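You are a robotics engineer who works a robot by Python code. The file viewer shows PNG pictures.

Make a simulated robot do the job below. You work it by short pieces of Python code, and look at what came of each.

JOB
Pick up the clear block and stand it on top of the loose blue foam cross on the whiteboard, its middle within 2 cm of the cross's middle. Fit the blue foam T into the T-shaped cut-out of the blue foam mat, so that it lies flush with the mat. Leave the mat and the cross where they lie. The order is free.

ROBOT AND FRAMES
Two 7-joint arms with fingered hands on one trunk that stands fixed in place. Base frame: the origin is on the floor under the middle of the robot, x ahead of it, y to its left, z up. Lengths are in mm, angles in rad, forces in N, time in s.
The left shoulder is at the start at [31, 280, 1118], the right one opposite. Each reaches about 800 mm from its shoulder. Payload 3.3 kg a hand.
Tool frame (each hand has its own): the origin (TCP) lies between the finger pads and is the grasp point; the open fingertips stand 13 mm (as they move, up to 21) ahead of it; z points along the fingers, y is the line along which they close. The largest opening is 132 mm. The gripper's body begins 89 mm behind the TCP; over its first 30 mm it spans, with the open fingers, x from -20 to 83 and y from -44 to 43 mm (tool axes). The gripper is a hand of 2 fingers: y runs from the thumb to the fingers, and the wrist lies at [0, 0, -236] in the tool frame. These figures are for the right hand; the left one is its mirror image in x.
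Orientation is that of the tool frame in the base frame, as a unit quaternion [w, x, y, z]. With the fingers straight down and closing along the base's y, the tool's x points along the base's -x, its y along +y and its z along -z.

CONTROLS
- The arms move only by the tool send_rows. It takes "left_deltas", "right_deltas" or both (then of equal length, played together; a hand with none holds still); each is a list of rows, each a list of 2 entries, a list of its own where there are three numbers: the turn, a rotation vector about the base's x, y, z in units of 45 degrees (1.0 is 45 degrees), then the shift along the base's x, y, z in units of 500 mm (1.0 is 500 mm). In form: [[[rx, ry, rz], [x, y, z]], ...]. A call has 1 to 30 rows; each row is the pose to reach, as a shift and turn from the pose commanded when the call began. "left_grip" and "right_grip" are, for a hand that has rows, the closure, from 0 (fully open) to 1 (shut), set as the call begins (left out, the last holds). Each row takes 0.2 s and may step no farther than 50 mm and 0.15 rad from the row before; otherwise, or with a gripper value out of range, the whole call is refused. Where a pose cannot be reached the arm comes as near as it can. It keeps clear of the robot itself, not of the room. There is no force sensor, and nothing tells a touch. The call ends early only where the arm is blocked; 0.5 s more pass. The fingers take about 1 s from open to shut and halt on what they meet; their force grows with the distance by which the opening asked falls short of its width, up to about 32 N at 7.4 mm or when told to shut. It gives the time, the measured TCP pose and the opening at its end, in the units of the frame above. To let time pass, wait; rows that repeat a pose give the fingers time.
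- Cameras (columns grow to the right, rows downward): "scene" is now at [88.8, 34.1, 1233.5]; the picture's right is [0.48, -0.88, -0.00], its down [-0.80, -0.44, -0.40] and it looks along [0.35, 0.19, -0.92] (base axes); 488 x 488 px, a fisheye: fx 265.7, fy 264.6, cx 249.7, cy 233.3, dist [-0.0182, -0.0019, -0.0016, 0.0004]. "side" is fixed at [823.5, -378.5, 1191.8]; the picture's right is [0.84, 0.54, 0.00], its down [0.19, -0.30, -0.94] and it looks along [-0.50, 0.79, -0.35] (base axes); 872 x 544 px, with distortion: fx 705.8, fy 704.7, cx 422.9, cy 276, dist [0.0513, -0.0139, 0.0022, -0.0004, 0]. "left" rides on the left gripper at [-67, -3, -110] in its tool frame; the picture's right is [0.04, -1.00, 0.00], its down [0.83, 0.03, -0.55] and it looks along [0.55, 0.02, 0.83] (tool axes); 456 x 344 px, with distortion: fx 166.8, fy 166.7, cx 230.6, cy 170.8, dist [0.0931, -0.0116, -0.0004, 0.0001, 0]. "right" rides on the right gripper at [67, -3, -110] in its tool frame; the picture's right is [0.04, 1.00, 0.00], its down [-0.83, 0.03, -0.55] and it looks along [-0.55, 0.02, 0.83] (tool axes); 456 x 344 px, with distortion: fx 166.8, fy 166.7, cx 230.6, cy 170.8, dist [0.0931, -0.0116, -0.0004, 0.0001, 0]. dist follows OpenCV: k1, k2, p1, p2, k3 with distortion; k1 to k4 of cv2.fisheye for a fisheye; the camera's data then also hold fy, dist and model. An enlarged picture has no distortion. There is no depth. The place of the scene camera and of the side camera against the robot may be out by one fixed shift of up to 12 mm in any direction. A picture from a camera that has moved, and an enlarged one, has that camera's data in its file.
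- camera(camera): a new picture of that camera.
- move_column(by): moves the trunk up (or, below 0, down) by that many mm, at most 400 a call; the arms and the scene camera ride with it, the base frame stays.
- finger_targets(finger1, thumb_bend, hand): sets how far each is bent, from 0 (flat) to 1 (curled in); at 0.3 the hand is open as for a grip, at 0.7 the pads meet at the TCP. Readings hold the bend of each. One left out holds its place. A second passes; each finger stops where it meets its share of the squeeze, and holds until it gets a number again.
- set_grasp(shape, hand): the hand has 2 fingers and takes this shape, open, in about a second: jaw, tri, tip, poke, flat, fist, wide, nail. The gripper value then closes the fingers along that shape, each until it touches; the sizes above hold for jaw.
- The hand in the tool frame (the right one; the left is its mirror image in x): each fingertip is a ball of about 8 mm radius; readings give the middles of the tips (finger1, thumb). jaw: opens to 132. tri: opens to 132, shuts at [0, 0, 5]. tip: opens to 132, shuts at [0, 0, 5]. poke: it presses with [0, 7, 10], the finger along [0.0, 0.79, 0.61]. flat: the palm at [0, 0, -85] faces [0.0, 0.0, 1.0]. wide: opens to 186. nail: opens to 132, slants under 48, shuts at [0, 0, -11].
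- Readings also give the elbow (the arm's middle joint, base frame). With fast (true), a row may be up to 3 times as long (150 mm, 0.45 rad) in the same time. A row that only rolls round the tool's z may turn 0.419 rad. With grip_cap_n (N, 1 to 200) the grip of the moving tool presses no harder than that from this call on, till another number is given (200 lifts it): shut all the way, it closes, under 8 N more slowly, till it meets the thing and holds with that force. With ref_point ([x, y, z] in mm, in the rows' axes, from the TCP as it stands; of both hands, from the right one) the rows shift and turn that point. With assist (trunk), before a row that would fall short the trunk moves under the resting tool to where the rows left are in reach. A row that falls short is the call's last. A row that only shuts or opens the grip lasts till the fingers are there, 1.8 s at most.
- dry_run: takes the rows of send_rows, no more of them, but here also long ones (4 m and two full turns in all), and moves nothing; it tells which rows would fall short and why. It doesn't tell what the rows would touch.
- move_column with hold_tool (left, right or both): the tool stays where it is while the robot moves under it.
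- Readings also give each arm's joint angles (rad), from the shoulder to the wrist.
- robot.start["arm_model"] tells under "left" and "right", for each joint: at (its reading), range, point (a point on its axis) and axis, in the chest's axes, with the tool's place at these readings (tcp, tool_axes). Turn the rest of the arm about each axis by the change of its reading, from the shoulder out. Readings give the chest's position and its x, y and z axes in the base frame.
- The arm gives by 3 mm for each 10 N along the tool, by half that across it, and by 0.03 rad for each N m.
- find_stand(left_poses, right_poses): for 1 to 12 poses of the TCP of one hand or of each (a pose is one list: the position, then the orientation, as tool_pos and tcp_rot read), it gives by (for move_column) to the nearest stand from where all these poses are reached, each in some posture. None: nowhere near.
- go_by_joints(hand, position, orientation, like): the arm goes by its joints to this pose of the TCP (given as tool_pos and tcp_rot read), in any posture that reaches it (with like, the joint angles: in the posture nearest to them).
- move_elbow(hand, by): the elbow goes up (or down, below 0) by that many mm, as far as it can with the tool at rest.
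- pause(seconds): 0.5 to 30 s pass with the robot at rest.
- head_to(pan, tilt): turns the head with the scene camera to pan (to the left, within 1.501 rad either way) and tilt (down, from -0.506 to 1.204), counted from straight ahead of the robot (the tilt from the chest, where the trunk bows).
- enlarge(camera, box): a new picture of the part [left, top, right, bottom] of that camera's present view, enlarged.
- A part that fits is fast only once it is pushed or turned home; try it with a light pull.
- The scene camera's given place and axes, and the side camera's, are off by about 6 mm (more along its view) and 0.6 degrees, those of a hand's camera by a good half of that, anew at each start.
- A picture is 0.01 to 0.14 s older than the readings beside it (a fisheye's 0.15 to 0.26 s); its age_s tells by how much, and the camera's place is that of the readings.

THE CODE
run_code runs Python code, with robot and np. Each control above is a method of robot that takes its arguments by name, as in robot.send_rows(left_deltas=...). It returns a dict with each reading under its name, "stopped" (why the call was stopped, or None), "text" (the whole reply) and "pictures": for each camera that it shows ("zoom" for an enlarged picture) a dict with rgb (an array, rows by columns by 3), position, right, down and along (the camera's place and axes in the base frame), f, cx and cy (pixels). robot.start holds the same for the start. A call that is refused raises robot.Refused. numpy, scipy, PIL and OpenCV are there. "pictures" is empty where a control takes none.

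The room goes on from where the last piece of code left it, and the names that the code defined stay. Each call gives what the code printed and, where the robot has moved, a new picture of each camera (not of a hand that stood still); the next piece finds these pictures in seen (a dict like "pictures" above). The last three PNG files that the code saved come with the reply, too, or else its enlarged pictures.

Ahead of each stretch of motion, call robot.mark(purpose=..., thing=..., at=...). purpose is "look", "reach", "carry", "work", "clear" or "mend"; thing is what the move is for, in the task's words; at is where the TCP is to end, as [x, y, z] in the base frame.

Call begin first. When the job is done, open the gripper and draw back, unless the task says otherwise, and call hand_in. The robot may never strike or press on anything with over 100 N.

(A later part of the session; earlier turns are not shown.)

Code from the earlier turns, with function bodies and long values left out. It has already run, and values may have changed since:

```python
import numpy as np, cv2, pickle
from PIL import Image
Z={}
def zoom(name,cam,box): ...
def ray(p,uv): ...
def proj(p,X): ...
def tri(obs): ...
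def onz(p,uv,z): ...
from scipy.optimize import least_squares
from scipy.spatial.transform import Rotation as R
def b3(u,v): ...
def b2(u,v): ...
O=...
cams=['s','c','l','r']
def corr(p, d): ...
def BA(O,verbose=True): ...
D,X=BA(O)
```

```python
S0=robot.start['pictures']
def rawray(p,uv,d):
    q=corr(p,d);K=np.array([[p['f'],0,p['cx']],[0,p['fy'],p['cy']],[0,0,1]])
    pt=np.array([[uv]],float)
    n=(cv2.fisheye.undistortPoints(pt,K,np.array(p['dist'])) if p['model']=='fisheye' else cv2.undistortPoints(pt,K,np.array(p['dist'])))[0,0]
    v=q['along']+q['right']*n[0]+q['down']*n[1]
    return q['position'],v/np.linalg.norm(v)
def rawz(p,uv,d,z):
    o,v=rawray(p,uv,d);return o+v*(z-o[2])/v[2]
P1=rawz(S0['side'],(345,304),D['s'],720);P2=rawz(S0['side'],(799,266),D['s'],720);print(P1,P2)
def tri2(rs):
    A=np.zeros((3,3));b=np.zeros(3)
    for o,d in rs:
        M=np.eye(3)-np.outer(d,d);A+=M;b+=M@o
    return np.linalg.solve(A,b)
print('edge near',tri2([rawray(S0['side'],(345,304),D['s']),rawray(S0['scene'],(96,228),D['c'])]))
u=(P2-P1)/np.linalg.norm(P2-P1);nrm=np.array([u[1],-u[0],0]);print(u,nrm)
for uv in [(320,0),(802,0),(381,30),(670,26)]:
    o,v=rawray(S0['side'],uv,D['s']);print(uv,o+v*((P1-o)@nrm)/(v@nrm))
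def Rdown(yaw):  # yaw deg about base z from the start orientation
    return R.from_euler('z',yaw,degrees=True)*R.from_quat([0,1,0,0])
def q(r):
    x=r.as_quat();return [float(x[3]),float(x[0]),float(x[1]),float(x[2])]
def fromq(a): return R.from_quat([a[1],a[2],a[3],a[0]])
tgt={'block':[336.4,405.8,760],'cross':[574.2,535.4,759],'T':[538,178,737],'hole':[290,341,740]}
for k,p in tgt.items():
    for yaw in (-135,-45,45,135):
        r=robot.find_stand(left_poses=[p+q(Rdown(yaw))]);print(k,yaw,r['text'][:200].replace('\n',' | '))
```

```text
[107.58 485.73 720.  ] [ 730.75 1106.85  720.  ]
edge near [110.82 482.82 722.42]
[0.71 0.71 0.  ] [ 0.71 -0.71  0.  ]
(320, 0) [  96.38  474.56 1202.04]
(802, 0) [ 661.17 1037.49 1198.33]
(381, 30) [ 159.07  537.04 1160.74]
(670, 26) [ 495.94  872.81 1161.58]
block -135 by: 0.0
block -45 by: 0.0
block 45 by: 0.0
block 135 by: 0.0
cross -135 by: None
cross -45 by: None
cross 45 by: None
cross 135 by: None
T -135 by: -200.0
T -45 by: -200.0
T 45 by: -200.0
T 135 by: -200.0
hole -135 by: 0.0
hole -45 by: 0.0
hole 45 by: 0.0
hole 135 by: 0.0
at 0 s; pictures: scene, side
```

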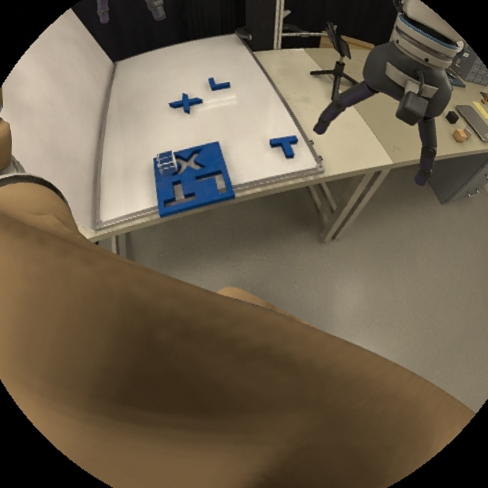

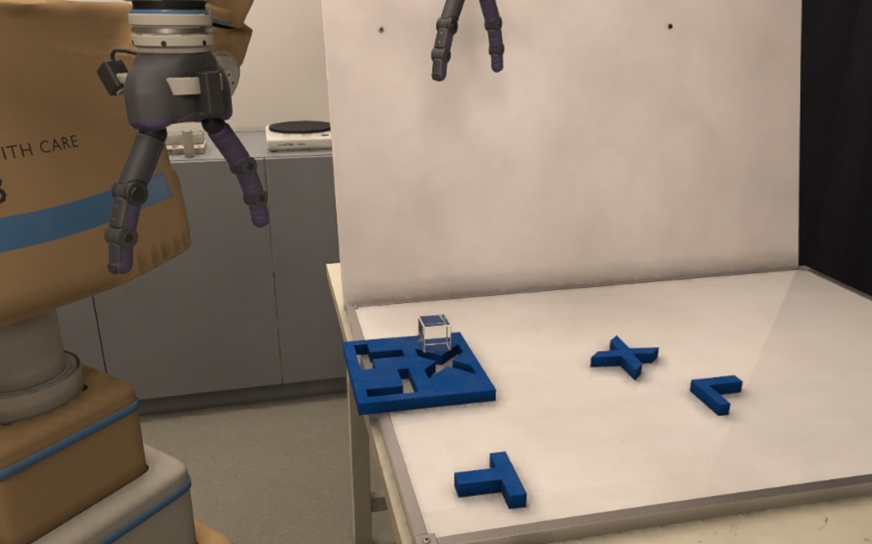

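```python
def Rtilt(yaw,t,az=45): # fingers lean by t deg toward azimuth az
    a=np.radians(az);ax=np.array([np.sin(a),-np.cos(a),0])
    return R.from_rotvec(ax*np.radians(t))*Rdown(yaw)
print(Rtilt(45,20).as_matrix())
for t in (10,15,20,25,30,35):
    a=robot.find_stand(left_poses=[tgt['cross']+q(Rtilt(45,t))])['text']
    b=robot.find_stand(left_poses=[tgt['block']+q(Rtilt(45,t))])['text']
    c=robot.find_stand(left_poses=[tgt['cross']+q(Rtilt(45,t)),tgt['block']+q(Rtilt(45,t)),tgt['T']+q(Rdown(-137)),tgt['hole']+q(Rdown(45))])['text']
    print(t,a,b,c)
zoom('s_lf','side',[395,0,535,90])
zoom('s_rf','side',[60,110,320,280])
zoom('l_f','left',[80,130,200,230])
```

```text
[[-0.66 -0.71  0.24]
 [-0.66  0.71  0.24]
 [-0.34 -0.   -0.94]]
10 by: None by: 0.0 by: None
15 by: -200.0 by: 0.0 by: -200.0
20 by: -200.0 by: 0.0 by: -100.0
25 by: -200.0 by: 0.0 by: -100.0
30 by: -200.0 by: 0.0 by: None
35 by: -200.0 by: 0.0 by: None
s_lf {'position': array([ 823.5, -378.5, 1191.8]), 'right': array([0.84, 0.54, 0.  ]), 'down': array([ 0.19, -0.3 , -0.94]), 'along': array([-0.5 ,  0.79, -0.35]), 'f': 4310.1, 'cx': 179.7, 'cy': 1679.4, 'age_s': 0.028, 'rgb': (545, 872, 3)}
s_rf {'position': array([ 823.5, -378.5, 1191.8]), 'right': array([0.84, 0.54, 0.  ]), 'down': array([ 0.19, -0.3 , -0.94]), 'along': array([-0.5 ,  0.79, -0.35]), 'f': 2265.2, 'cx': 1175.5, 'cy': 532.3, 'age_s': 0.028, 'rgb': (545, 872, 3)}
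l_f {'position': array([ 442.7,  423.2, 1234.3]), 'right': array([-0.04, -1.  ,  0.  ]), 'down': array([-0.83,  0.03,  0.55]), 'along': array([-0.55,  0.02, -0.83]), 'f': 584.8, 'cx': 529.5, 'cy': 141.9, 'age_s': 0.038, 'rgb': (347, 456, 3)}
at 0 s; pictures: scene, side, s_lf.png, s_rf.png, l_f.png
```

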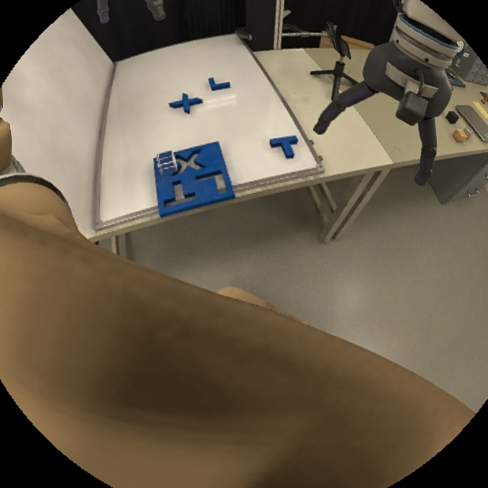

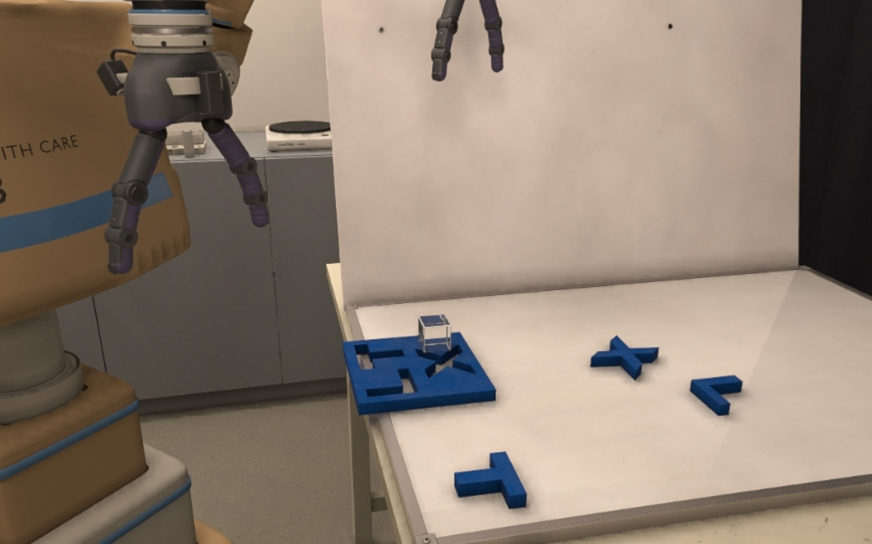

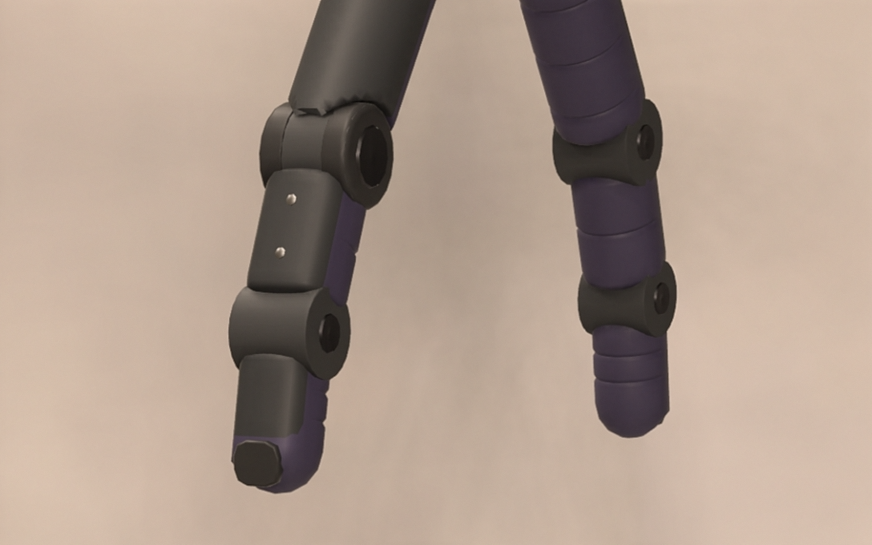

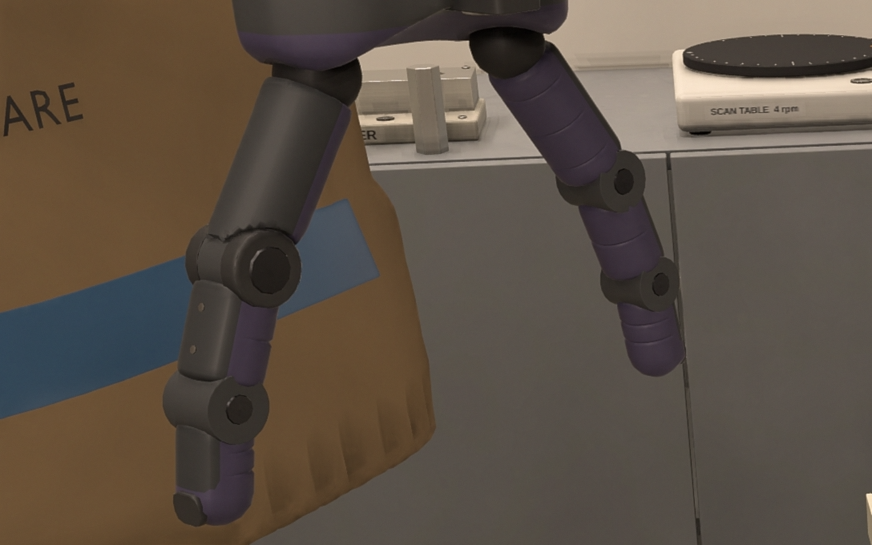

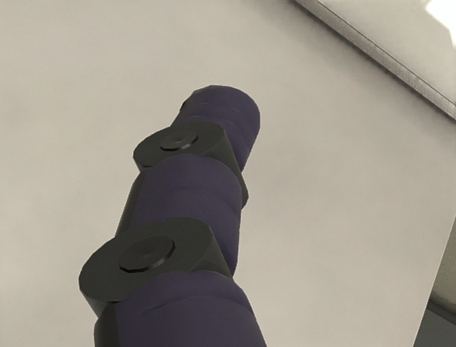

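```python
AM=robot.start['arm_model']['left']
q0=np.array(AM['at']);PT=np.array(AM['point']);AX=np.array(AM['axis']);AX/=np.linalg.norm(AX,axis=1)[:,None];RG=np.array(AM['range'])
TA=np.array(AM['tool_axes']).T
def fk(qq,cp,cR):
    Rm=np.eye(3);t=np.zeros(3);pts=[]
    for i in range(7):
        pts.append(Rm@PT[i]+t)
        Ri=R.from_rotvec(AX[i]*(qq[i]-q0[i])).as_matrix()
        t=Rm@(PT[i]-Ri@PT[i])+t;Rm=Rm@Ri
    return cR@(Rm@np.array(AM['tcp'])+t)+cp,cR@Rm@TA,np.array(pts)@cR.T+cp
cp0=np.array(robot.start['chest position']);cR0=np.array(robot.start['chest axes']).T
print(fk(q0,cp0,cR0))
def iks(p,Rt,cp,cR,n=25,seed=0):
    rng=np.random.default_rng(seed);out=[]
    for k in range(n):
        qi=rng.uniform(RG[:,0],RG[:,1])
        def f(x):
            a,b,_=fk(x,cp,cR);return np.r_[a-p,200*R.from_matrix(b@Rt.as_matrix().T).as_rotvec()]
        s=least_squares(f,qi,bounds=(RG[:,0],RG[:,1]),max_nfev=60)
        if s.cost<0.5: out.append((s.x,fk(s.x,cp,cR)[2][3]))
    return out
for dz in (-100,-170):
    cp=cp0+[0,0,dz]
    for k,Rt in [('block',Rtilt(45,25)),('cross',Rtilt(45,25)),('T',Rdown(43)),('hole',Rdown(45))]:
        o=iks(np.array(tgt[k]),Rt,cp,cR0,n=14);print(dz,k,len(o))
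        for x,e in sorted(o,key=lambda a:a[1][1])[::2]: print('   ',x,e.round(0))
```

```text
(array([ 372.19,  423.86, 1127.2 ]), array([[-1., -0.,  0.],
       [-0.,  1.,  0.],
       [-0.,  0., -1.]]), array([[  31.56,  214.71, 1117.25],
       [  31.54,  280.81, 1117.24],
       [  71.4 ,  285.25, 1194.74],
       [ 179.9 ,  317.68, 1366.64],
       [ 316.8 ,  462.07, 1386.92],
       [ 371.5 ,  423.76, 1363.52],
       [ 371.65,  423.76, 1308.52]]))
-100 block 6
    [ 2.4  -0.38  2.53  2.45  0.42 -0.28 -0.93] [ 245.  188. 1194.]
    [-0.74  2.38  0.61  2.46 -1.21 -0.26 -0.88] [ 206.  470. 1156.]
    [ 2.24  0.88 -2.28  2.46 -1.43 -0.25 -0.87] [ 207.  491. 1120.]
-100 cross 6
    [ 1.73  0.05  1.78  0.81  1.05  0.18 -0.16] [ 320.  323. 1044.]
    [ 1.15  0.52  0.03  0.8  -1.06 -1.5   2.99] [269. 425. 926.]
    [ 1.68  0.62 -1.6   0.59 -1.29 -0.27 -2.43] [ 284.  427. 1031.]
-100 T 6
    [ 1.76 -0.21 -2.52  0.4  -1.22  0.94 -1.67] [ 314.  205. 1032.]
    [ 1.8  -0.17 -2.49  0.53 -1.16  0.89 -1.58] [ 315.  216. 1046.]
    [ 1.05 -0.18 -0.05  0.99 -0.14 -2.01  2.62] [288. 227. 886.]
-100 hole 7
    [ 2.43 -0.25  2.56  2.35  0.57  0.16 -0.99] [ 247.  224. 1207.]
    [-0.65  2.38  0.46  2.35 -0.87  0.15 -1.06] [ 193.  472. 1168.]
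    [ 2.03  1.03 -1.95  2.34 -1.4   0.12 -1.08] [ 195.  516. 1076.]
    [ 1.95  1.04 -1.85  2.34 -1.46  0.12 -1.08] [ 196.  518. 1065.]
-170 block 4
    [ 2.71 -0.37  2.56  2.46  0.35 -0.   -1.01] [ 181.  190. 1182.]
    [ 2.65  0.79 -2.46  2.47 -1.3   0.02 -0.95] [ 162.  476. 1122.]
-170 cross 4
    [ 1.87  0.54 -1.81  0.47 -1.38 -0.09 -2.45] [ 289.  406. 1006.]
    [ 1.76  0.55 -1.21  0.33 -1.42 -0.59 -2.7 ] [289. 410. 994.]
-170 T 1
    [ 1.52 -0.28 -0.45  0.24  1.28 -2.01  1.4 ] [309. 190. 945.]
-170 hole 4
    [ 2.61 -0.37  2.42  2.35  0.7   0.41 -0.98] [ 202.  193. 1168.]
    [-0.51  2.28  0.69  2.35 -1.13  0.4  -1.06] [ 158.  490. 1108.]
at 0 s; pictures: none, as the robot has not moved
```

```python
from scipy.spatial.transform import Slerp
def follow(qs,p,Rt,cp,cR,n=12,rv=None):
    a,b,_=fk(qs,cp,cR);Rb=R.from_matrix(b)
    if rv is None: rv=(Rt*Rb.inv()).as_rotvec()
    worst=0
    for s in np.linspace(0,1,n+1)[1:]:
        pp=a+(np.array(p)-a)*s;RR=(R.from_rotvec(rv*s)*Rb).as_matrix();qp=qs.copy()
        def f(x):
            c,d,_=fk(x,cp,cR);return np.r_[c-pp,200*R.from_matrix(d@RR.T).as_rotvec(),1.5*(x-qp)]
        so=least_squares(f,np.clip(qs,RG[:,0]+1e-4,RG[:,1]-1e-4),bounds=(RG[:,0],RG[:,1]));qs=so.x;worst=max(worst,np.linalg.norm(so.fun[:6]))
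    return qs,worst,fk(qs,cp,cR)[2][3]
for dz in (-100,-140,-200):
  for t in (18,24):
    cp=cp0+[0,0,dz];qs=q0.copy();print(dz,t)
    for k,p,Rt in [('block',tgt['block'],Rtilt(45,t)),('cross',tgt['cross'],Rtilt(45,t)),('mid',[530,360,830],Rdown(-45)),('T',tgt['T'],Rdown(-137)),('mid',[420,260,800],Rdown(-45)),('hole',tgt['hole'],Rdown(45))]:
        qs,w,e=follow(qs,p,Rt,cp,cR0);print('  ',k,qs,round(w,1),e.round(0))
```

```text
-100 18
   block [ 2.32 -0.4   2.33  2.36  0.66 -0.09 -1.  ] 0.0 [ 256.  186. 1180.]
   cross [ 1.91  0.25  2.5   0.76  0.56  0.73 -0.68] 0.0 [ 304.  370. 1074.]
   mid [ 2.04  0.11  2.53  0.68  1.24  1.02 -1.54] 0.0 [ 304.  328. 1113.]
   T [ 1.76 -0.19  2.57  0.41  1.22  0.93 -2.72] 0.1 [ 321.  240. 1033.]
   mid [ 2.39 -0.4   2.57  1.74  0.87  0.59 -1.97] 6.1 [ 245.  181. 1190.]
   hole [ 2.39 -0.3   2.5   2.35  0.65  0.16 -0.98] 0.8 [ 251.  211. 1198.]
-100 24
   block [ 2.38 -0.4   2.48  2.44  0.49 -0.25 -0.95] 0.0 [ 247.  183. 1189.]
   cross [ 1.97  0.14  2.47  1.02  0.44  0.51 -0.75] 0.0 [ 307.  339. 1095.]
   mid [ 2.08  0.08  2.55  0.77  1.13  1.02 -1.65] 0.0 [ 301.  321. 1123.]
   T [ 1.76 -0.19  2.57  0.42  1.22  0.93 -2.72] 0.0 [ 321.  240. 1034.]
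   mid [ 2.39 -0.4   2.57  1.74  0.87  0.59 -1.97] 6.1 [ 245.  181. 1190.]
   hole [ 2.39 -0.3   2.5   2.35  0.65  0.16 -0.98] 0.8 [ 251.  211. 1198.]
-140 18
   block [ 2.49 -0.4   2.34  2.37  0.62  0.06 -1.03] 0.0 [ 226.  186. 1174.]
   cross [ 2.01  0.26  2.54  0.79  0.52  0.81 -0.74] 0.0 [ 298.  370. 1060.]
   mid [ 2.13  0.11  2.57  0.7   1.25  1.1  -1.53] 5.0 [ 294.  328. 1097.]
   T [ 1.88 -0.22  2.57  0.53  1.25  0.92 -2.73] 2.5 [ 315.  232. 1028.]
   mid [ 2.48 -0.4   2.57  1.72  0.91  0.69 -1.94] 3.4 [ 228.  181. 1170.]
   hole [ 2.53 -0.33  2.47  2.36  0.65  0.3  -0.99] 1.2 [ 222.  204. 1186.]
-140 24
   block [ 2.55 -0.4   2.49  2.45  0.46 -0.1  -1.  ] 0.0 [ 214.  183. 1184.]
   cross [ 2.07  0.15  2.5   1.04  0.4   0.59 -0.81] 0.0 [ 298.  340. 1082.]
   mid [ 2.13  0.11  2.57  0.7   1.25  1.1  -1.53] 5.0 [ 294.  328. 1097.]
   T [ 1.88 -0.22  2.57  0.53  1.25  0.92 -2.73] 2.5 [ 315.  232. 1028.]
   mid [ 2.48 -0.4   2.57  1.72  0.91  0.69 -1.94] 3.4 [ 228.  181. 1170.]
   hole [ 2.53 -0.33  2.47  2.36  0.65  0.3  -0.99] 1.2 [ 222.  204. 1186.]
-200 18
   block [ 2.72 -0.4   2.37  2.33  0.55  0.29 -1.05] 0.0 [ 175.  185. 1153.]
   cross [ 2.11  0.27  2.57  0.74  0.51  0.96 -0.76] 0.0 [ 287.  374. 1026.]
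   mid [ 2.27  0.09  2.57  0.76  1.27  1.14 -1.52] 17.8 [ 276.  323. 1072.]
   T [ 2.02 -0.23  2.57  0.58  1.36  0.94 -2.67] 10.1 [ 306.  231. 1006.]
   mid [ 2.58 -0.39  2.52  1.63  1.06  0.83 -1.82] 0.0 [ 209.  185. 1129.]
   hole [ 2.72 -0.37  2.43  2.33  0.68  0.53 -0.97] 0.0 [ 177.  193. 1156.]
-200 24
   block [ 2.8  -0.4   2.51  2.42  0.4   0.15 -1.04] 0.0 [ 158.  182. 1162.]
   cross [ 2.2   0.16  2.55  1.02  0.34  0.74 -0.89] 0.0 [ 283.  344. 1054.]
   mid [ 2.27  0.09  2.57  0.76  1.27  1.14 -1.52] 17.8 [ 276.  323. 1072.]
   T [ 2.02 -0.23  2.57  0.58  1.36  0.94 -2.67] 10.1 [ 306.  231. 1006.]
   mid [ 2.58 -0.39  2.52  1.63  1.06  0.83 -1.82] 0.0 [ 209.  185. 1129.]
   hole [ 2.72 -0.37  2.43  2.33  0.68  0.53 -0.97] 0.0 [ 177.  193. 1156.]
at 0 s; pictures: none, as the robot has not moved
```

```python
robot.mark(purpose="reach",thing="clear block",at=[336,406,768])
r=robot.move_column(by=-110);print(r['text']);last=r
```

```text
time: 1.9
left_tool_pos: [375.5, 425.1, 1015.9]
left_tcp_rot: [0.001, -0.001, 1.0, -0.001]
left_gripper_width: 131.8
left_shape: jaw
left_bend: [0.3, 0.3]
left_fingertips: [[-0.4, 74.4, 5.4], [-0.4, -74.1, 4.6]]
left_joint angles: [2.8, 0.005, 2.18, 1.333, 1.463, 1.199, -1.025]
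left_elbow: [189.8, 305.7, 1262.1]
right_tool_pos: [346.5, 3.0, 903.0]
right_tcp_rot: [-0.002, -0.001, 1.0, 0.0]
right_gripper_width: 131.7
right_shape: jaw
right_bend: [0.3, 0.3]
right_fingertips: [[-0.6, 73.9, 4.8], [-0.7, -74.3, 5.0]]
right_joint angles: [2.407, -0.202, -1.689, 1.354, -1.468, 0.745, 1.552]
right_elbow: [258.1, -192.1, 1189.3]
trunk travel left (down, up): [-290.0, 471.0]
chest position: [27.2, 1.8, 1008.6]
chest axes: [[0.9931, -0.0002, -0.1172], [0.0, 1.0, -0.0016], [0.1172, 0.0015, 0.9931]]
head pan, tilt: [0.504, 1.157]
at 2 s; pictures: scene, right, left, side
```

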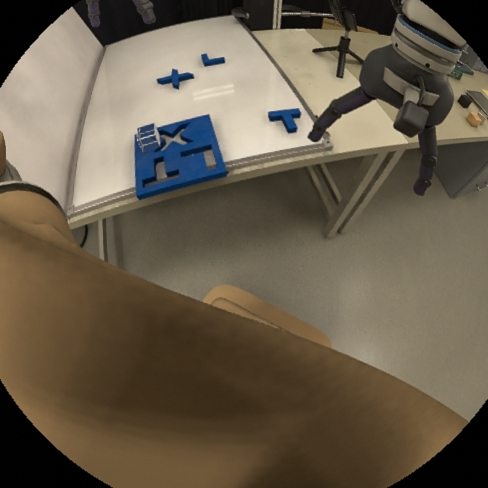

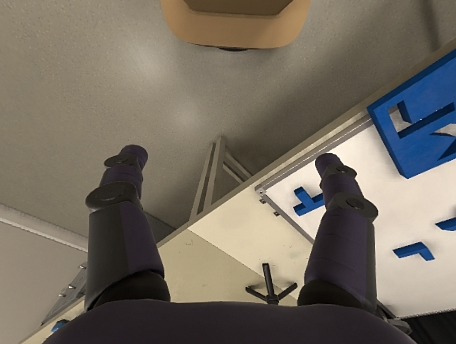

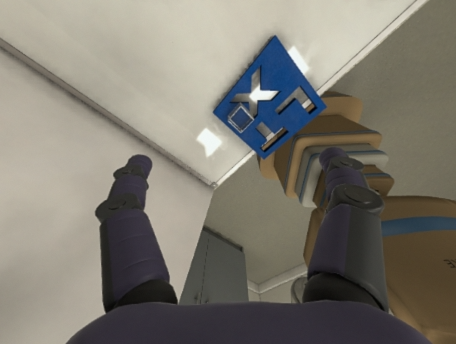

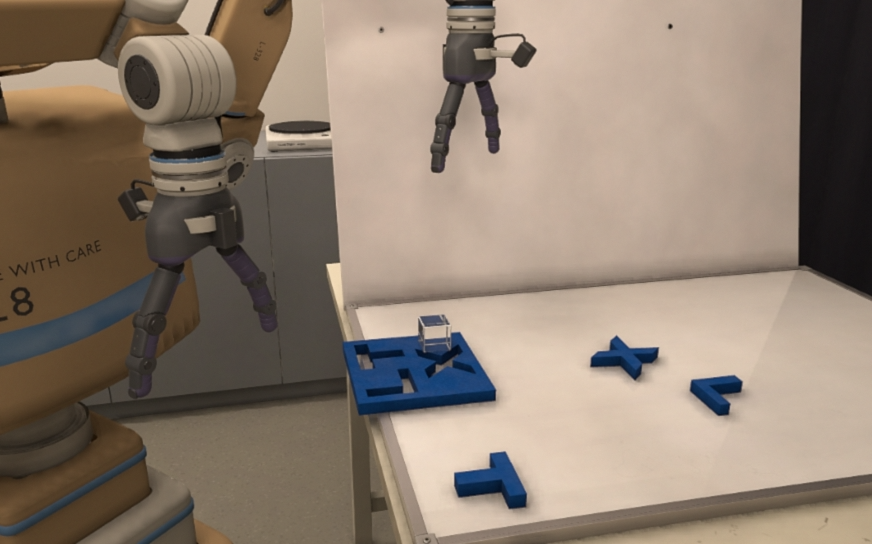

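```python
cmd={'p':np.array(last['left_tool_pos'],float),'R':fromq(last['left_tcp_rot'])}
def row(p,Rt,rv=None):
    if rv is None: rv=(Rt*cmd['R'].inv()).as_rotvec()
    return [list(map(float,rv/(np.pi/4))),list(map(float,(np.array(p)-cmd['p'])/500))]
def dry(poses):
    try: return robot.dry_run(left_deltas=[row(p,Rt) for p,Rt in poses])['text']
    except robot.Refused as e: return 'REFUSED '+str(e)
for t in (15,20):
    Rb=Rtilt(45,t)
    print(t,dry([([325,395,830],Rb),([334,404,768],Rb),([340,410,830],Rb),([570,531,810],Rb),([572,533,767],Rb),([555,515,830],Rb),([535,360,830],Rtilt(-45,t,20)),([530,175,800],Rtilt(-137,10,43)),([536,176,738],Rtilt(-137,10,43))]))
Z['l2']=seen['left']
zoom('l_mat2','left',[205,28,335,165])
zoom('c_mat2','scene',[128,105,235,205])
zoom('c_T2','scene',[255,92,315,152])
```

```text
15 left hand would fall short: row 7, 8, 9 (row 7: the arm would meet the robot's body; short by 5.0 mm and 0.052 rad; another posture of the arm reaches the last pose; with assist the robot looks for a place from which the rows are in reach)
left fingertips at the last pose, as now bent (base frame): [[585.0, 121.0, 734.0], [484.0, 230.0, 733.0]]
20 left hand would fall short: row 1, 8, 9 (row 1: the arm would meet the robot's body; short by 76.0 mm and 0.332 rad; another posture of the arm reaches the last pose; with assist the robot looks for a place from which the rows are in reach)
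left fingertips at the last pose, as now bent (base frame): [[585.0, 121.0, 734.0], [484.0, 230.0, 733.0]]
l_mat2 {'position': array([ 441.3,  422.4, 1124.3]), 'right': array([-0.04, -1.  ,  0.  ]), 'down': array([-0.83,  0.03,  0.55]), 'along': array([-0.55,  0.02, -0.83]), 'f': 447.2, 'cx': 126.7, 'cy': 361.8, 'age_s': 0.021, 'rgb': (347, 456, 3)}
c_mat2 {'position': array([ 107.8,   33.7, 1122.8]), 'right': array([ 0.48, -0.88, -0.  ]), 'down': array([-0.8 , -0.44, -0.4 ]), 'along': array([ 0.35,  0.19, -0.92]), 'f': 993.0, 'cx': 543.0, 'cy': 584.9, 'age_s': 0.161, 'rgb': (488, 488, 3)}
c_T2 {'position': array([ 107.8,   33.7, 1122.8]), 'right': array([ 0.48, -0.88, -0.  ]), 'down': array([-0.8 , -0.44, -0.4 ]), 'along': array([ 0.35,  0.19, -0.92]), 'f': 1666.2, 'cx': -7.7, 'cy': 1017.1, 'age_s': 0.161, 'rgb': (488, 488, 3)}
at 2 s; pictures: scene, side, l_mat2.png, c_mat2.png, c_T2.png
```

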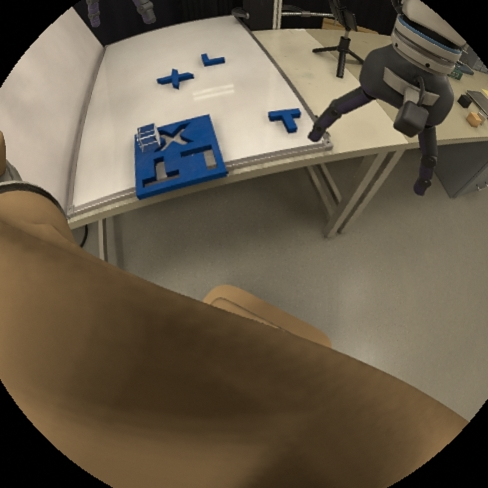

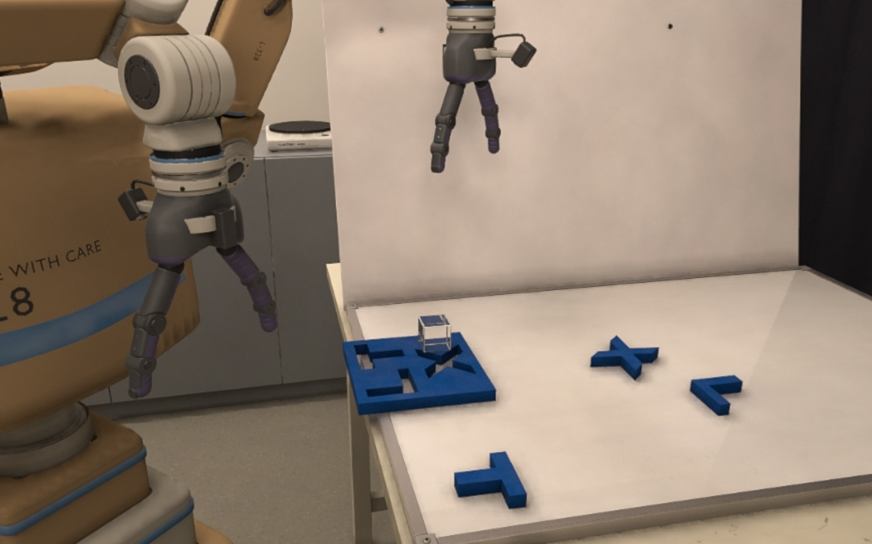

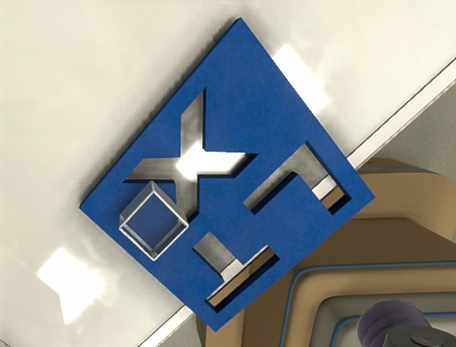

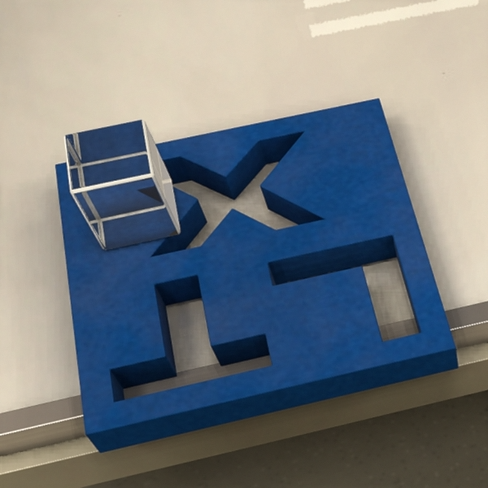

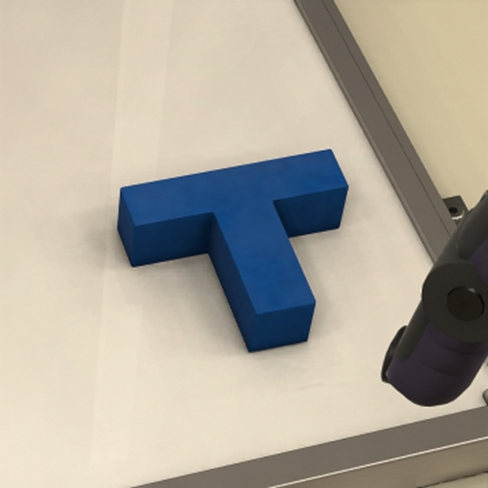

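```python
Rb=Rtilt(45,15)
base=[([325,395,830],Rb),([334,404,768],Rb),([340,410,820],Rb),([570,531,810],Rb),([572,533,767],Rb),([555,515,820],Rb)]
def short(t): return t.split('\n')[0][:260]
print(short(dry(base)))
for name,mid,RT in [('-137,10',Rtilt(-45,15,20),Rtilt(-137,10,43)),('-137,20',Rtilt(-45,20,20),Rtilt(-137,20,43)),('-137,0',Rtilt(-45,10,20),Rtilt(-137,0,43)),
                    ('43,10',Rtilt(45,15,20),Rtilt(43,10,43)),('43,0',Rtilt(45,10,20),Rtilt(43,0,43)),('-47,10',Rtilt(0,15,0),Rtilt(-47,10,-47)),('-47,0',Rtilt(0,15,0),Rtilt(-47,0,-47))]:
    print(name,short(dry(base+[([520,360,810],mid),([530,175,790],RT),([536,176,738],RT)])))
```

```text
every row is in reach
-137,10 left hand would fall short: row 7, 8, 9 (row 7: the arm would meet the robot's body; short by 15.0 mm and 0.14 rad; another posture of the arm reaches the last pose; with assist the robot looks for a place from which the rows are in reach)
-137,20 left hand would fall short: row 7, 8, 9 (row 7: the arm would meet the robot's body; short by 39.0 mm and 0.367 rad; another posture of the arm reaches the last pose; with assist the robot looks for a place from which the rows are in reach)
-137,0 left hand would fall short: row 8, 9 (row 8: the arm would meet the robot's body; short by 92.0 mm and 0.785 rad; another posture of the arm reaches the last pose; with assist the robot looks for a place from which the rows are in reach)
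43,10 left hand would fall short: row 8, 9 (row 8: the arm would meet the robot's body; short by 151.0 mm and 0.105 rad; another posture of the arm reaches the last pose; with assist the robot looks for a place from which the rows are in reach)
43,0 left hand would fall short: row 8, 9 (row 8: the arm would meet the robot's body; short by 110.0 mm and 0.105 rad; another posture of the arm reaches the last pose; with assist the robot looks for a place from which the rows are in reach)
-47,10 left hand would fall short: row 8, 9 (row 8: the arm would meet the robot's body; short by 100.0 mm and 0.454 rad; another posture of the arm reaches the last pose; with assist the robot looks for a place from which the rows are in reach)
-47,0 left hand would fall short: row 8, 9 (row 8: the arm would meet the robot's body; short by 113.0 mm and 0.524 rad; another posture of the arm reaches the last pose; with assist the robot looks for a place from which the rows are in reach)
at 2 s; pictures: scene, side
```

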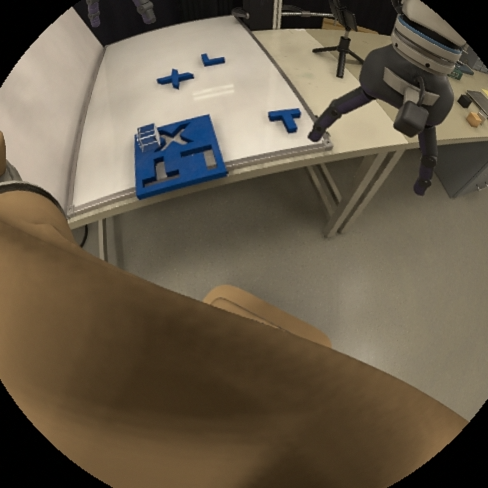

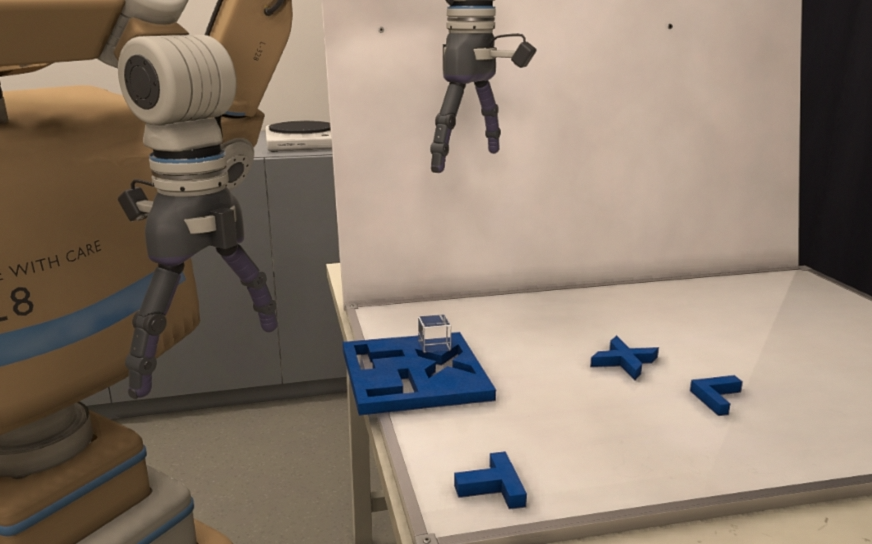

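```python
def dry2(poses,rsh):
    try: return robot.dry_run(left_deltas=[row(p,Rt) for p,Rt in poses],right_deltas=[[[0,0,0],[float(a/500) for a in rsh]]]*len(poses))['text']
    except robot.Refused as e: return 'REFUSED '+str(e)
import io,contextlib
for name,mid,RT in [('-137,10',Rtilt(-45,10,20),Rtilt(-137,10,43)),('-137,0',Rtilt(-45,5,20),Rtilt(-137,0,43)),
                    ('43,10',Rtilt(45,15,20),Rtilt(43,10,43)),('43,0',Rtilt(45,10,20),Rtilt(43,0,43))]:
    print(name,dry2(base+[([520,360,810],mid),([530,175,790],RT),([536,176,738],RT)],[0,-200,0])[:420])
for name,RT in [('-137,0',Rtilt(-137,0,43)),('43,0',Rtilt(43,0,43)),('43,10',Rtilt(43,10,43))]:
    print('direct',name,short(dry([([530,175,790],RT),([536,176,738],RT)])))
```

```text
-137,10 left hand would fall short: row 8, 9 (row 8: the arm would meet the robot's body; short by 174.0 mm and 1.501 rad; another posture of the arm reaches the last pose; with assist the robot looks for a place from which the rows are in reach)
left fingertips at the last pose, as now bent (base frame): [[585.0, 121.0, 734.0], [484.0, 230.0, 733.0]]
right fingertips at the last pose, as now bent (base frame): [[345.0, -125
-137,0 left hand would fall short: row 8, 9 (row 8: the arm would meet the robot's body; short by 102.0 mm and 0.873 rad; another posture of the arm reaches the last pose; with assist the robot looks for a place from which the rows are in reach)
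left fingertips at the last pose, as now bent (base frame): [[585.0, 121.0, 734.0], [483.0, 230.0, 733.0]]
right fingertips at the last pose, as now bent (base frame): [[345.0, -125
43,10 left hand would fall short: row 8, 9 (row 8: the arm would meet the robot's body; short by 151.0 mm and 0.105 rad; another posture of the arm reaches the last pose; with assist the robot looks for a place from which the rows are in reach)
left fingertips at the last pose, as now bent (base frame): [[485.0, 229.0, 734.0], [586.0, 120.0, 733.0]]
right fingertips at the last pose, as now bent (base frame): [[345.0, -125
43,0 left hand would fall short: row 8, 9 (row 8: the arm would meet the robot's body; short by 110.0 mm and 0.105 rad; another posture of the arm reaches the last pose; with assist the robot looks for a place from which the rows are in reach)
left fingertips at the last pose, as now bent (base frame): [[484.0, 229.0, 734.0], [586.0, 120.0, 733.0]]
right fingertips at the last pose, as now bent (base frame): [[345.0, -125
direct -137,0 left hand would fall short: row 1, 2 (row 1: the arm would meet the robot's body; short by 131.0 mm and 0.855 rad; another posture of the arm reaches the last pose; with assist the robot looks for a place from which the rows are in reach)
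direct 43,0 left hand would fall short: row 1, 2 (row 1: the arm would meet the robot's body; short by 119.0 mm and 0.244 rad; another posture of the arm reaches the last pose; with assist the robot looks for a place from which the rows are in reach)
direct 43,10 left hand would fall short: row 1, 2 (row 1: the arm would meet the robot's body; short by 172.0 mm and 0.349 rad; another posture of the arm reaches the last pose; with assist the robot looks for a place from which the rows are in reach)
at 2 s; pictures: scene, side
```

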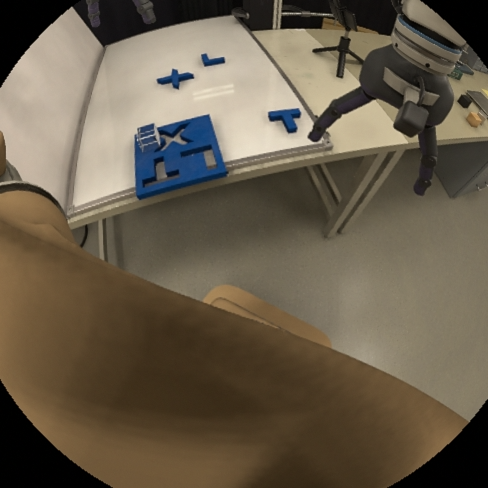

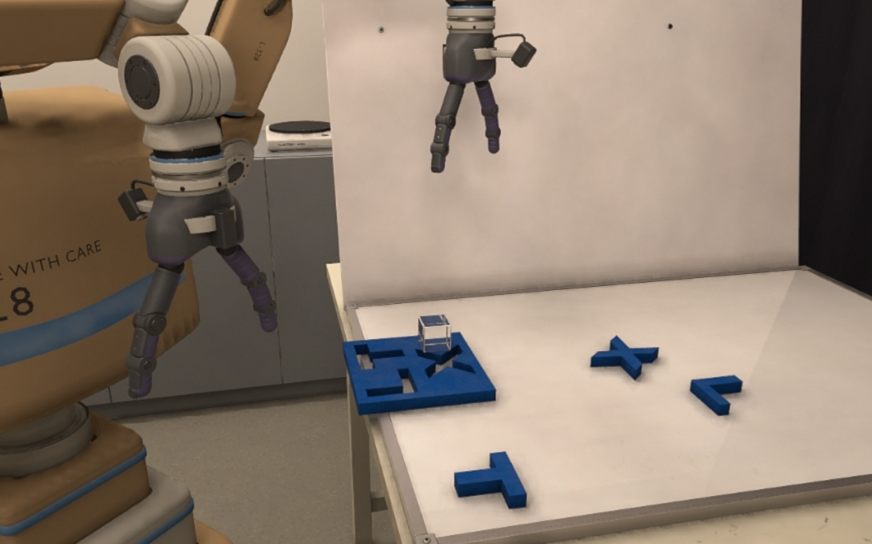

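```python
import re,time
def ok(poses):
    t=dry(poses)
    if t.startswith('every'): return 'ok'
    m=re.search(r'\(row (\d+): ([^;]*); short by ([\d.]+) mm and ([\d.]+)',t)
    return (m.group(1)+':'+m.group(2)[-14:]+' '+m.group(3)+'/'+m.group(4)) if m else t[:150]
t0=time.time()
for dz in (-80,0,60,120,200):
    print('dz',dz,[ok([([450,400,800+dz],Rdown(43)),([520,330,790+dz],Rdown(43)),([536,176,738+dz],Rdown(43))])],
      [ok([([450,400,800+dz],Rdown(43)),([520,330,790+dz],Rtilt(-47,t,-47)),([536,176,738+dz],Rtilt(-47,t,-47))]) for t in (15,30,45)])
print(time.time()-t0)
```

```text
dz -80 ["3:e robot's body 30.0/0.0"] ["3:e robot's body 80.0/0.0", "3:e robot's body 29.0/0.0", 'ok']
dz 0 ["3:e robot's body 51.0/0.0"] ["3:e robot's body 81.0/0.0", "3:e robot's body 41.0/0.0", 'ok']
dz 60 ['ok'] ["3:e robot's body 78.0/0.0", "3:e robot's body 32.0/0.0", 'ok']
dz 120 ['2: the shoulder) 13.0/0.0'] ["3:e robot's body 39.0/0.0", "3:e robot's body 9.0/0.0", 'ok']
dz 200 ['1: the shoulder) 9.0/0.087'] ['1: the shoulder) 9.0/0.087', '1: the shoulder) 9.0/0.087', '1: the shoulder) 9.0/0.087']
10.570347309112549
at 2 s; pictures: scene, side
```

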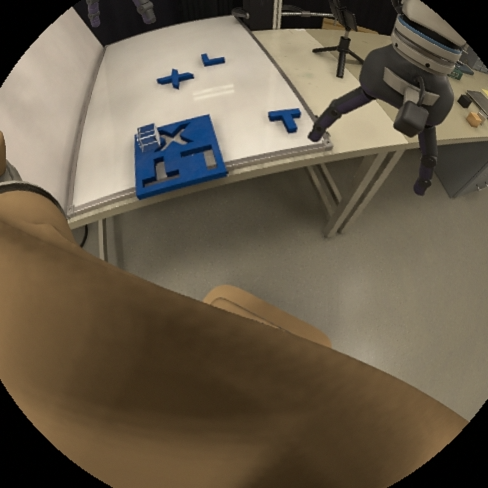

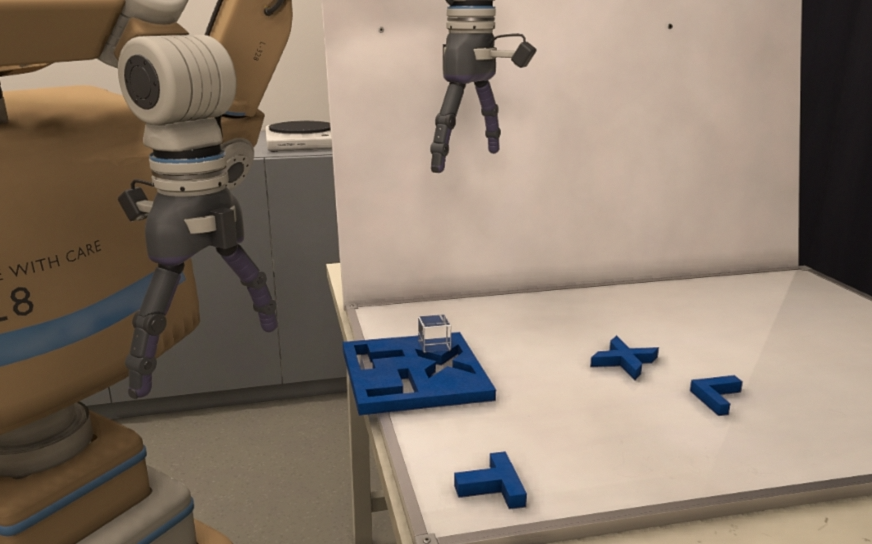

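```python
cpN=np.array(last['chest position']);cRN=np.array(last['chest axes']).T
def virt(poses,d):
    Rb_=R.from_euler('y',3.53*d/110,degrees=True);cn=cpN+np.array([11.0,0,-108.7])*d/110
    return [(cpN+Rb_.inv().apply(np.array(p,float)-cn),Rb_.inv()*Rt) for p,Rt in poses]
def Tpath(y0,lean,sgn,n=6,zc=775):
    RT=Rtilt(y0,lean,43);out=[]
    for s in np.linspace(0,1,n+1):
        p=np.array([536,176,zc])*(1-s)+np.array([290,341,zc])*s
        out.append((p,R.from_euler('z',sgn*s,degrees=True)*RT))
    return [([536,176,738],RT)]+out+[([290,341,738],out[-1][1])]
for d in (50,75,100,130):
    print('d',d,'block',ok(virt([([334,404,830],Rtilt(45,5)),([334,404,768],Rtilt(45,12)),([345,415,810],Rtilt(45,12)),([570,531,800],Rtilt(45,12)),([572,533,767],Rtilt(45,12))],d)))
    for y0,sgn in((-137,182),(43,182)):
        for lean in (0,8):
            pre=[([450,420,800],Rtilt(45,5)),([550,400,800],Rtilt(0 if y0<0 else 45,5)),([550,290,790],Rtilt(-70 if y0<0 else 45,lean)),([536,176,780],Rtilt(y0,lean,43))]
            print('   ',y0,lean,ok(virt(pre+Tpath(y0,lean,sgn),d)))
```

```text
d 50 block ok
    -137 0 3: the shoulder) 6.0/0.052
    -137 8 4:e robot's body 110.0/1.134
    43 0 4: the shoulder) 115.0/0.035
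    43 8 4:e robot's body 105.0/0.035
d 75 block 4: the shoulder) 4.0/0.0
    -137 0 3: the shoulder) 44.0/0.471
    -137 8 4:e robot's body 101.0/1.012
    43 0 3: the shoulder) 44.0/0.035
    43 8 4:e robot's body 85.0/0.017
d 100 block 2:e robot's body 52.0/0.105
    -137 0 3: the shoulder) 93.0/1.03
    -137 8 4:e robot's body 77.0/0.785
    43 0 3: the shoulder) 86.0/0.07
    43 8 4:e robot's body 77.0/0.035
d 130 block 2:e robot's body 62.0/0.122
    -137 0 2: the shoulder) 12.0/0.087
    -137 8 2: the shoulder) 12.0/0.087
    43 0 2: the shoulder) 13.0/0.0
    43 8 2: the shoulder) 13.0/0.0
at 2 s; pictures: scene, side
```

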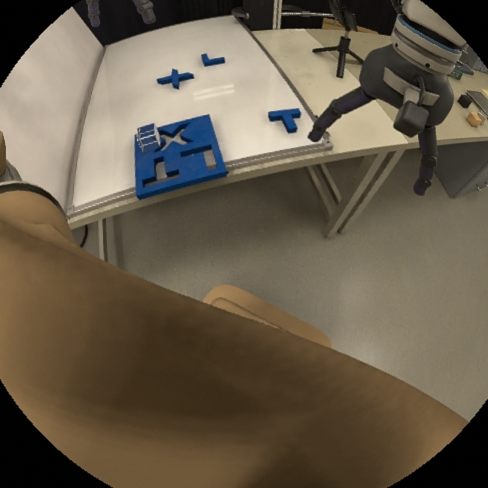

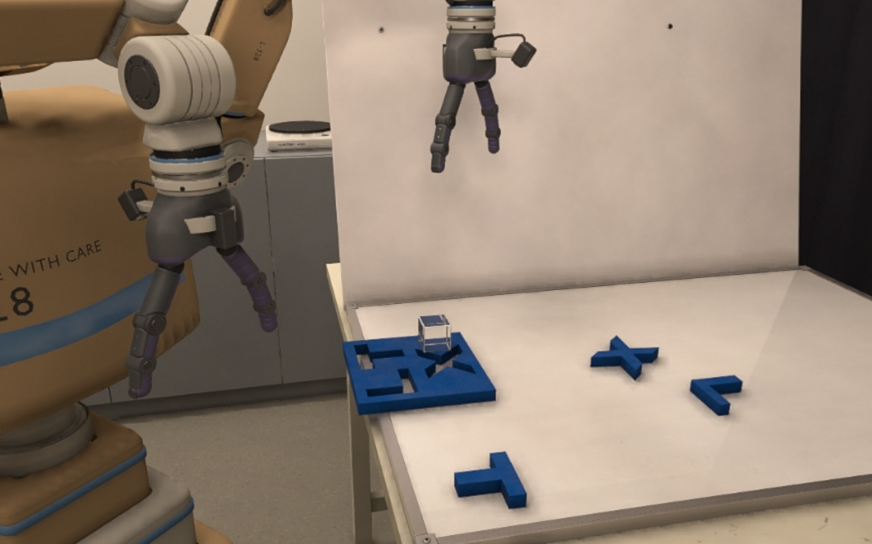

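```python
print(dry([([450,400,920],Rdown(43)),([520,330,910],Rdown(43))]))
qN=np.array(last['left_joint angles'])
print(fk(qN,cpN,cRN)[0],last['left_tool_pos'])
def ikq3(p,Rt,q3,qi,cp,cR):
    def f(x):
        xx=np.r_[x[:2],q3,x[2:]];a,b,_=fk(xx,cp,cR);return np.r_[a-p,200*R.from_matrix(b@Rt.as_matrix().T).as_rotvec()]
    lo=np.delete(RG[:,0],2)-0.6;hi=np.delete(RG[:,1],2)+0.6;lo[2]=0.03;lo[-1]=-7;hi[-1]=7
    s=least_squares(f,np.delete(qi,2),bounds=(lo,hi));xx=np.r_[s.x[:2],q3,s.x[2:]]
    return xx,np.sqrt(2*s.cost),fk(xx,cp,cR)[2]
def rep(name,p,Rt,q3s,qi,cp=None,cR=None):
    for q3 in q3s:
        x,e,P=ikq3(np.array(p,float),Rt,q3,np.array(qi,float),cpN if cp is None else cp,cRN if cR is None else cR)
        print(name,x,'err %.1f'%e,'elbow',P[3].round(0),'j5',P[4].round(0),'panel %.0f'%((378-(P[3][1]-P[3][0]))/1.414))
for dz in(-80,0,60,120): rep('T in dz%d'%dz,[536,176,738+dz],Rdown(43),[2.56],[1.9,-.2,2.5,.6,1.2,.9,0])
for t in (30,45): rep('T in lean%d'%t,[536,176,738],Rtilt(-47,t,-47),[2.56],[1.9,-.2,2.5,.6,1.2,.9,0])
rep('block',[334,404,768],Rtilt(45,15),[2.56],[2.4,-.2,2.5,2.3,.6,0,-1])
rep('hole in',[290,341,738],Rtilt(45,0),[2.56],[2.4,-.2,2.5,2.3,.6,0,-1])
rep('T out',[536,176,738],Rdown(43),[-2.56,-2.2,-1.9,-1.6],[1.9,-.1,-2.5,.6,-1.2,.9,-1.6])
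rep('hole out',[290,341,738],Rdown(45),[-2.56,-2.3,-2.0],[2.2,.8,-2.3,2.3,-1.2,0,-1])
rep('hole out lean',[290,341,738],Rtilt(45,15,225),[-2.56,-2.3,-2.0],[2.2,.8,-2.3,2.3,-1.2,0,-1])
```

```text
left hand would fall short: row 2 (row 2: joint 3 at its end (1 is at the shoulder); short by 13.0 mm and 0.0 rad; the last pose is in reach with the trunk moved by 50.0 mm; with assist the robot looks for a place from which the rows are in reach)
left fingertips at the last pose, as now bent (base frame): [[468.0, 383.0, 906.0], [570.0, 274.0, 905.0]]
[ 371.05  423.31 1019.15] [375.5, 425.1, 1015.9]
T in dz-80 [ 1.83 -0.34  2.56  0.82  0.88  0.71  0.08] err 0.0 elbow [ 324.  199. 1026.] j5 [507. 212. 948.] panel 356
T in dz0 [ 2.01 -0.34  2.56  0.87  1.04  0.78  0.16] err 0.0 elbow [ 316.  198. 1076.] j5 [ 508.  217. 1024.] panel 350
T in dz60 [ 2.06 -0.27  2.56  0.68  1.28  0.9   0.39] err 0.0 elbow [ 317.  219. 1091.] j5 [ 516.  228. 1078.] panel 337
T in dz120 [ 2.15 -0.23  2.56  0.61  1.45  0.94  0.54] err 9.2 elbow [ 310.  228. 1116.] j5 [ 509.  234. 1133.] panel 325
T in lean30 [ 2.19 -0.35  2.56  1.58  0.98 -0.02 -1.96] err 0.0 elbow [ 299.  194. 1120.] j5 [ 433.  288. 1005.] panel 341
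T in lean45 [ 2.11 -0.24  2.56  1.7   1.12 -0.32 -2.22] err 0.0 elbow [ 314.  227. 1106.] j5 [408. 333. 965.] panel 329
block [ 2.62 -0.2   2.56  2.38  0.36  0.02 -1.07] err 0.0 elbow [ 233.  239. 1226.] j5 [ 276.  347. 1064.] panel 263
hole in [ 2.53 -0.24  2.56  2.4   0.55  0.16 -1.02] err 0.0 elbow [ 250.  225. 1207.] j5 [ 279.  338. 1044.] panel 285
T out [ 2.05 -0.07 -2.56  0.97 -0.83  0.84 -1.21] err 0.0 elbow [ 322.  245. 1089.] j5 [ 487.  156. 1022.] panel 322
T out [ 1.86 -0.12 -2.2   0.52 -1.39  0.65 -1.75] err 0.0 elbow [ 328.  223. 1042.] j5 [ 510.  142. 1031.] panel 341
T out [ 1.8  -0.12 -1.9   0.37 -1.54  0.36 -1.92] err 4.1 elbow [ 328.  220. 1032.] j5 [ 518.  156. 1040.] panel 344
T out [ 1.76 -0.11 -1.6   0.26 -1.61  0.05 -2.02] err 6.6 elbow [ 329.  220. 1030.] j5 [ 523.  175. 1045.] panel 344
hole out [ 2.53  0.86 -2.56  2.4  -1.01  0.15 -1.04] err 0.0 elbow [ 195.  490. 1144.] j5 [ 279.  338. 1044.] panel 59
hole out [ 2.37  0.97 -2.3   2.4  -1.21  0.15 -1.04] err 0.0 elbow [ 196.  508. 1109.] j5 [ 280.  338. 1044.] panel 47
hole out [ 2.16  1.04 -2.    2.4  -1.39  0.15 -1.04] err 0.0 elbow [ 199.  519. 1075.] j5 [ 280.  338. 1044.] panel 41
hole out lean [ 2.47  0.95 -2.56  2.15 -1.02  0.45 -1.31] err 0.0 elbow [ 189.  508. 1120.] j5 [ 319.  381. 1035.] panel 42
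hole out lean [ 2.31  1.04 -2.3   2.13 -1.21  0.42 -1.33] err 0.0 elbow [ 188.  521. 1090.] j5 [ 321.  382. 1036.] panel 32
hole out lean [ 2.11  1.1  -2.    2.12 -1.38  0.39 -1.35] err 0.0 elbow [ 189.  528. 1060.] j5 [ 323.  382. 1036.] panel 27
at 2 s; pictures: scene, side
```

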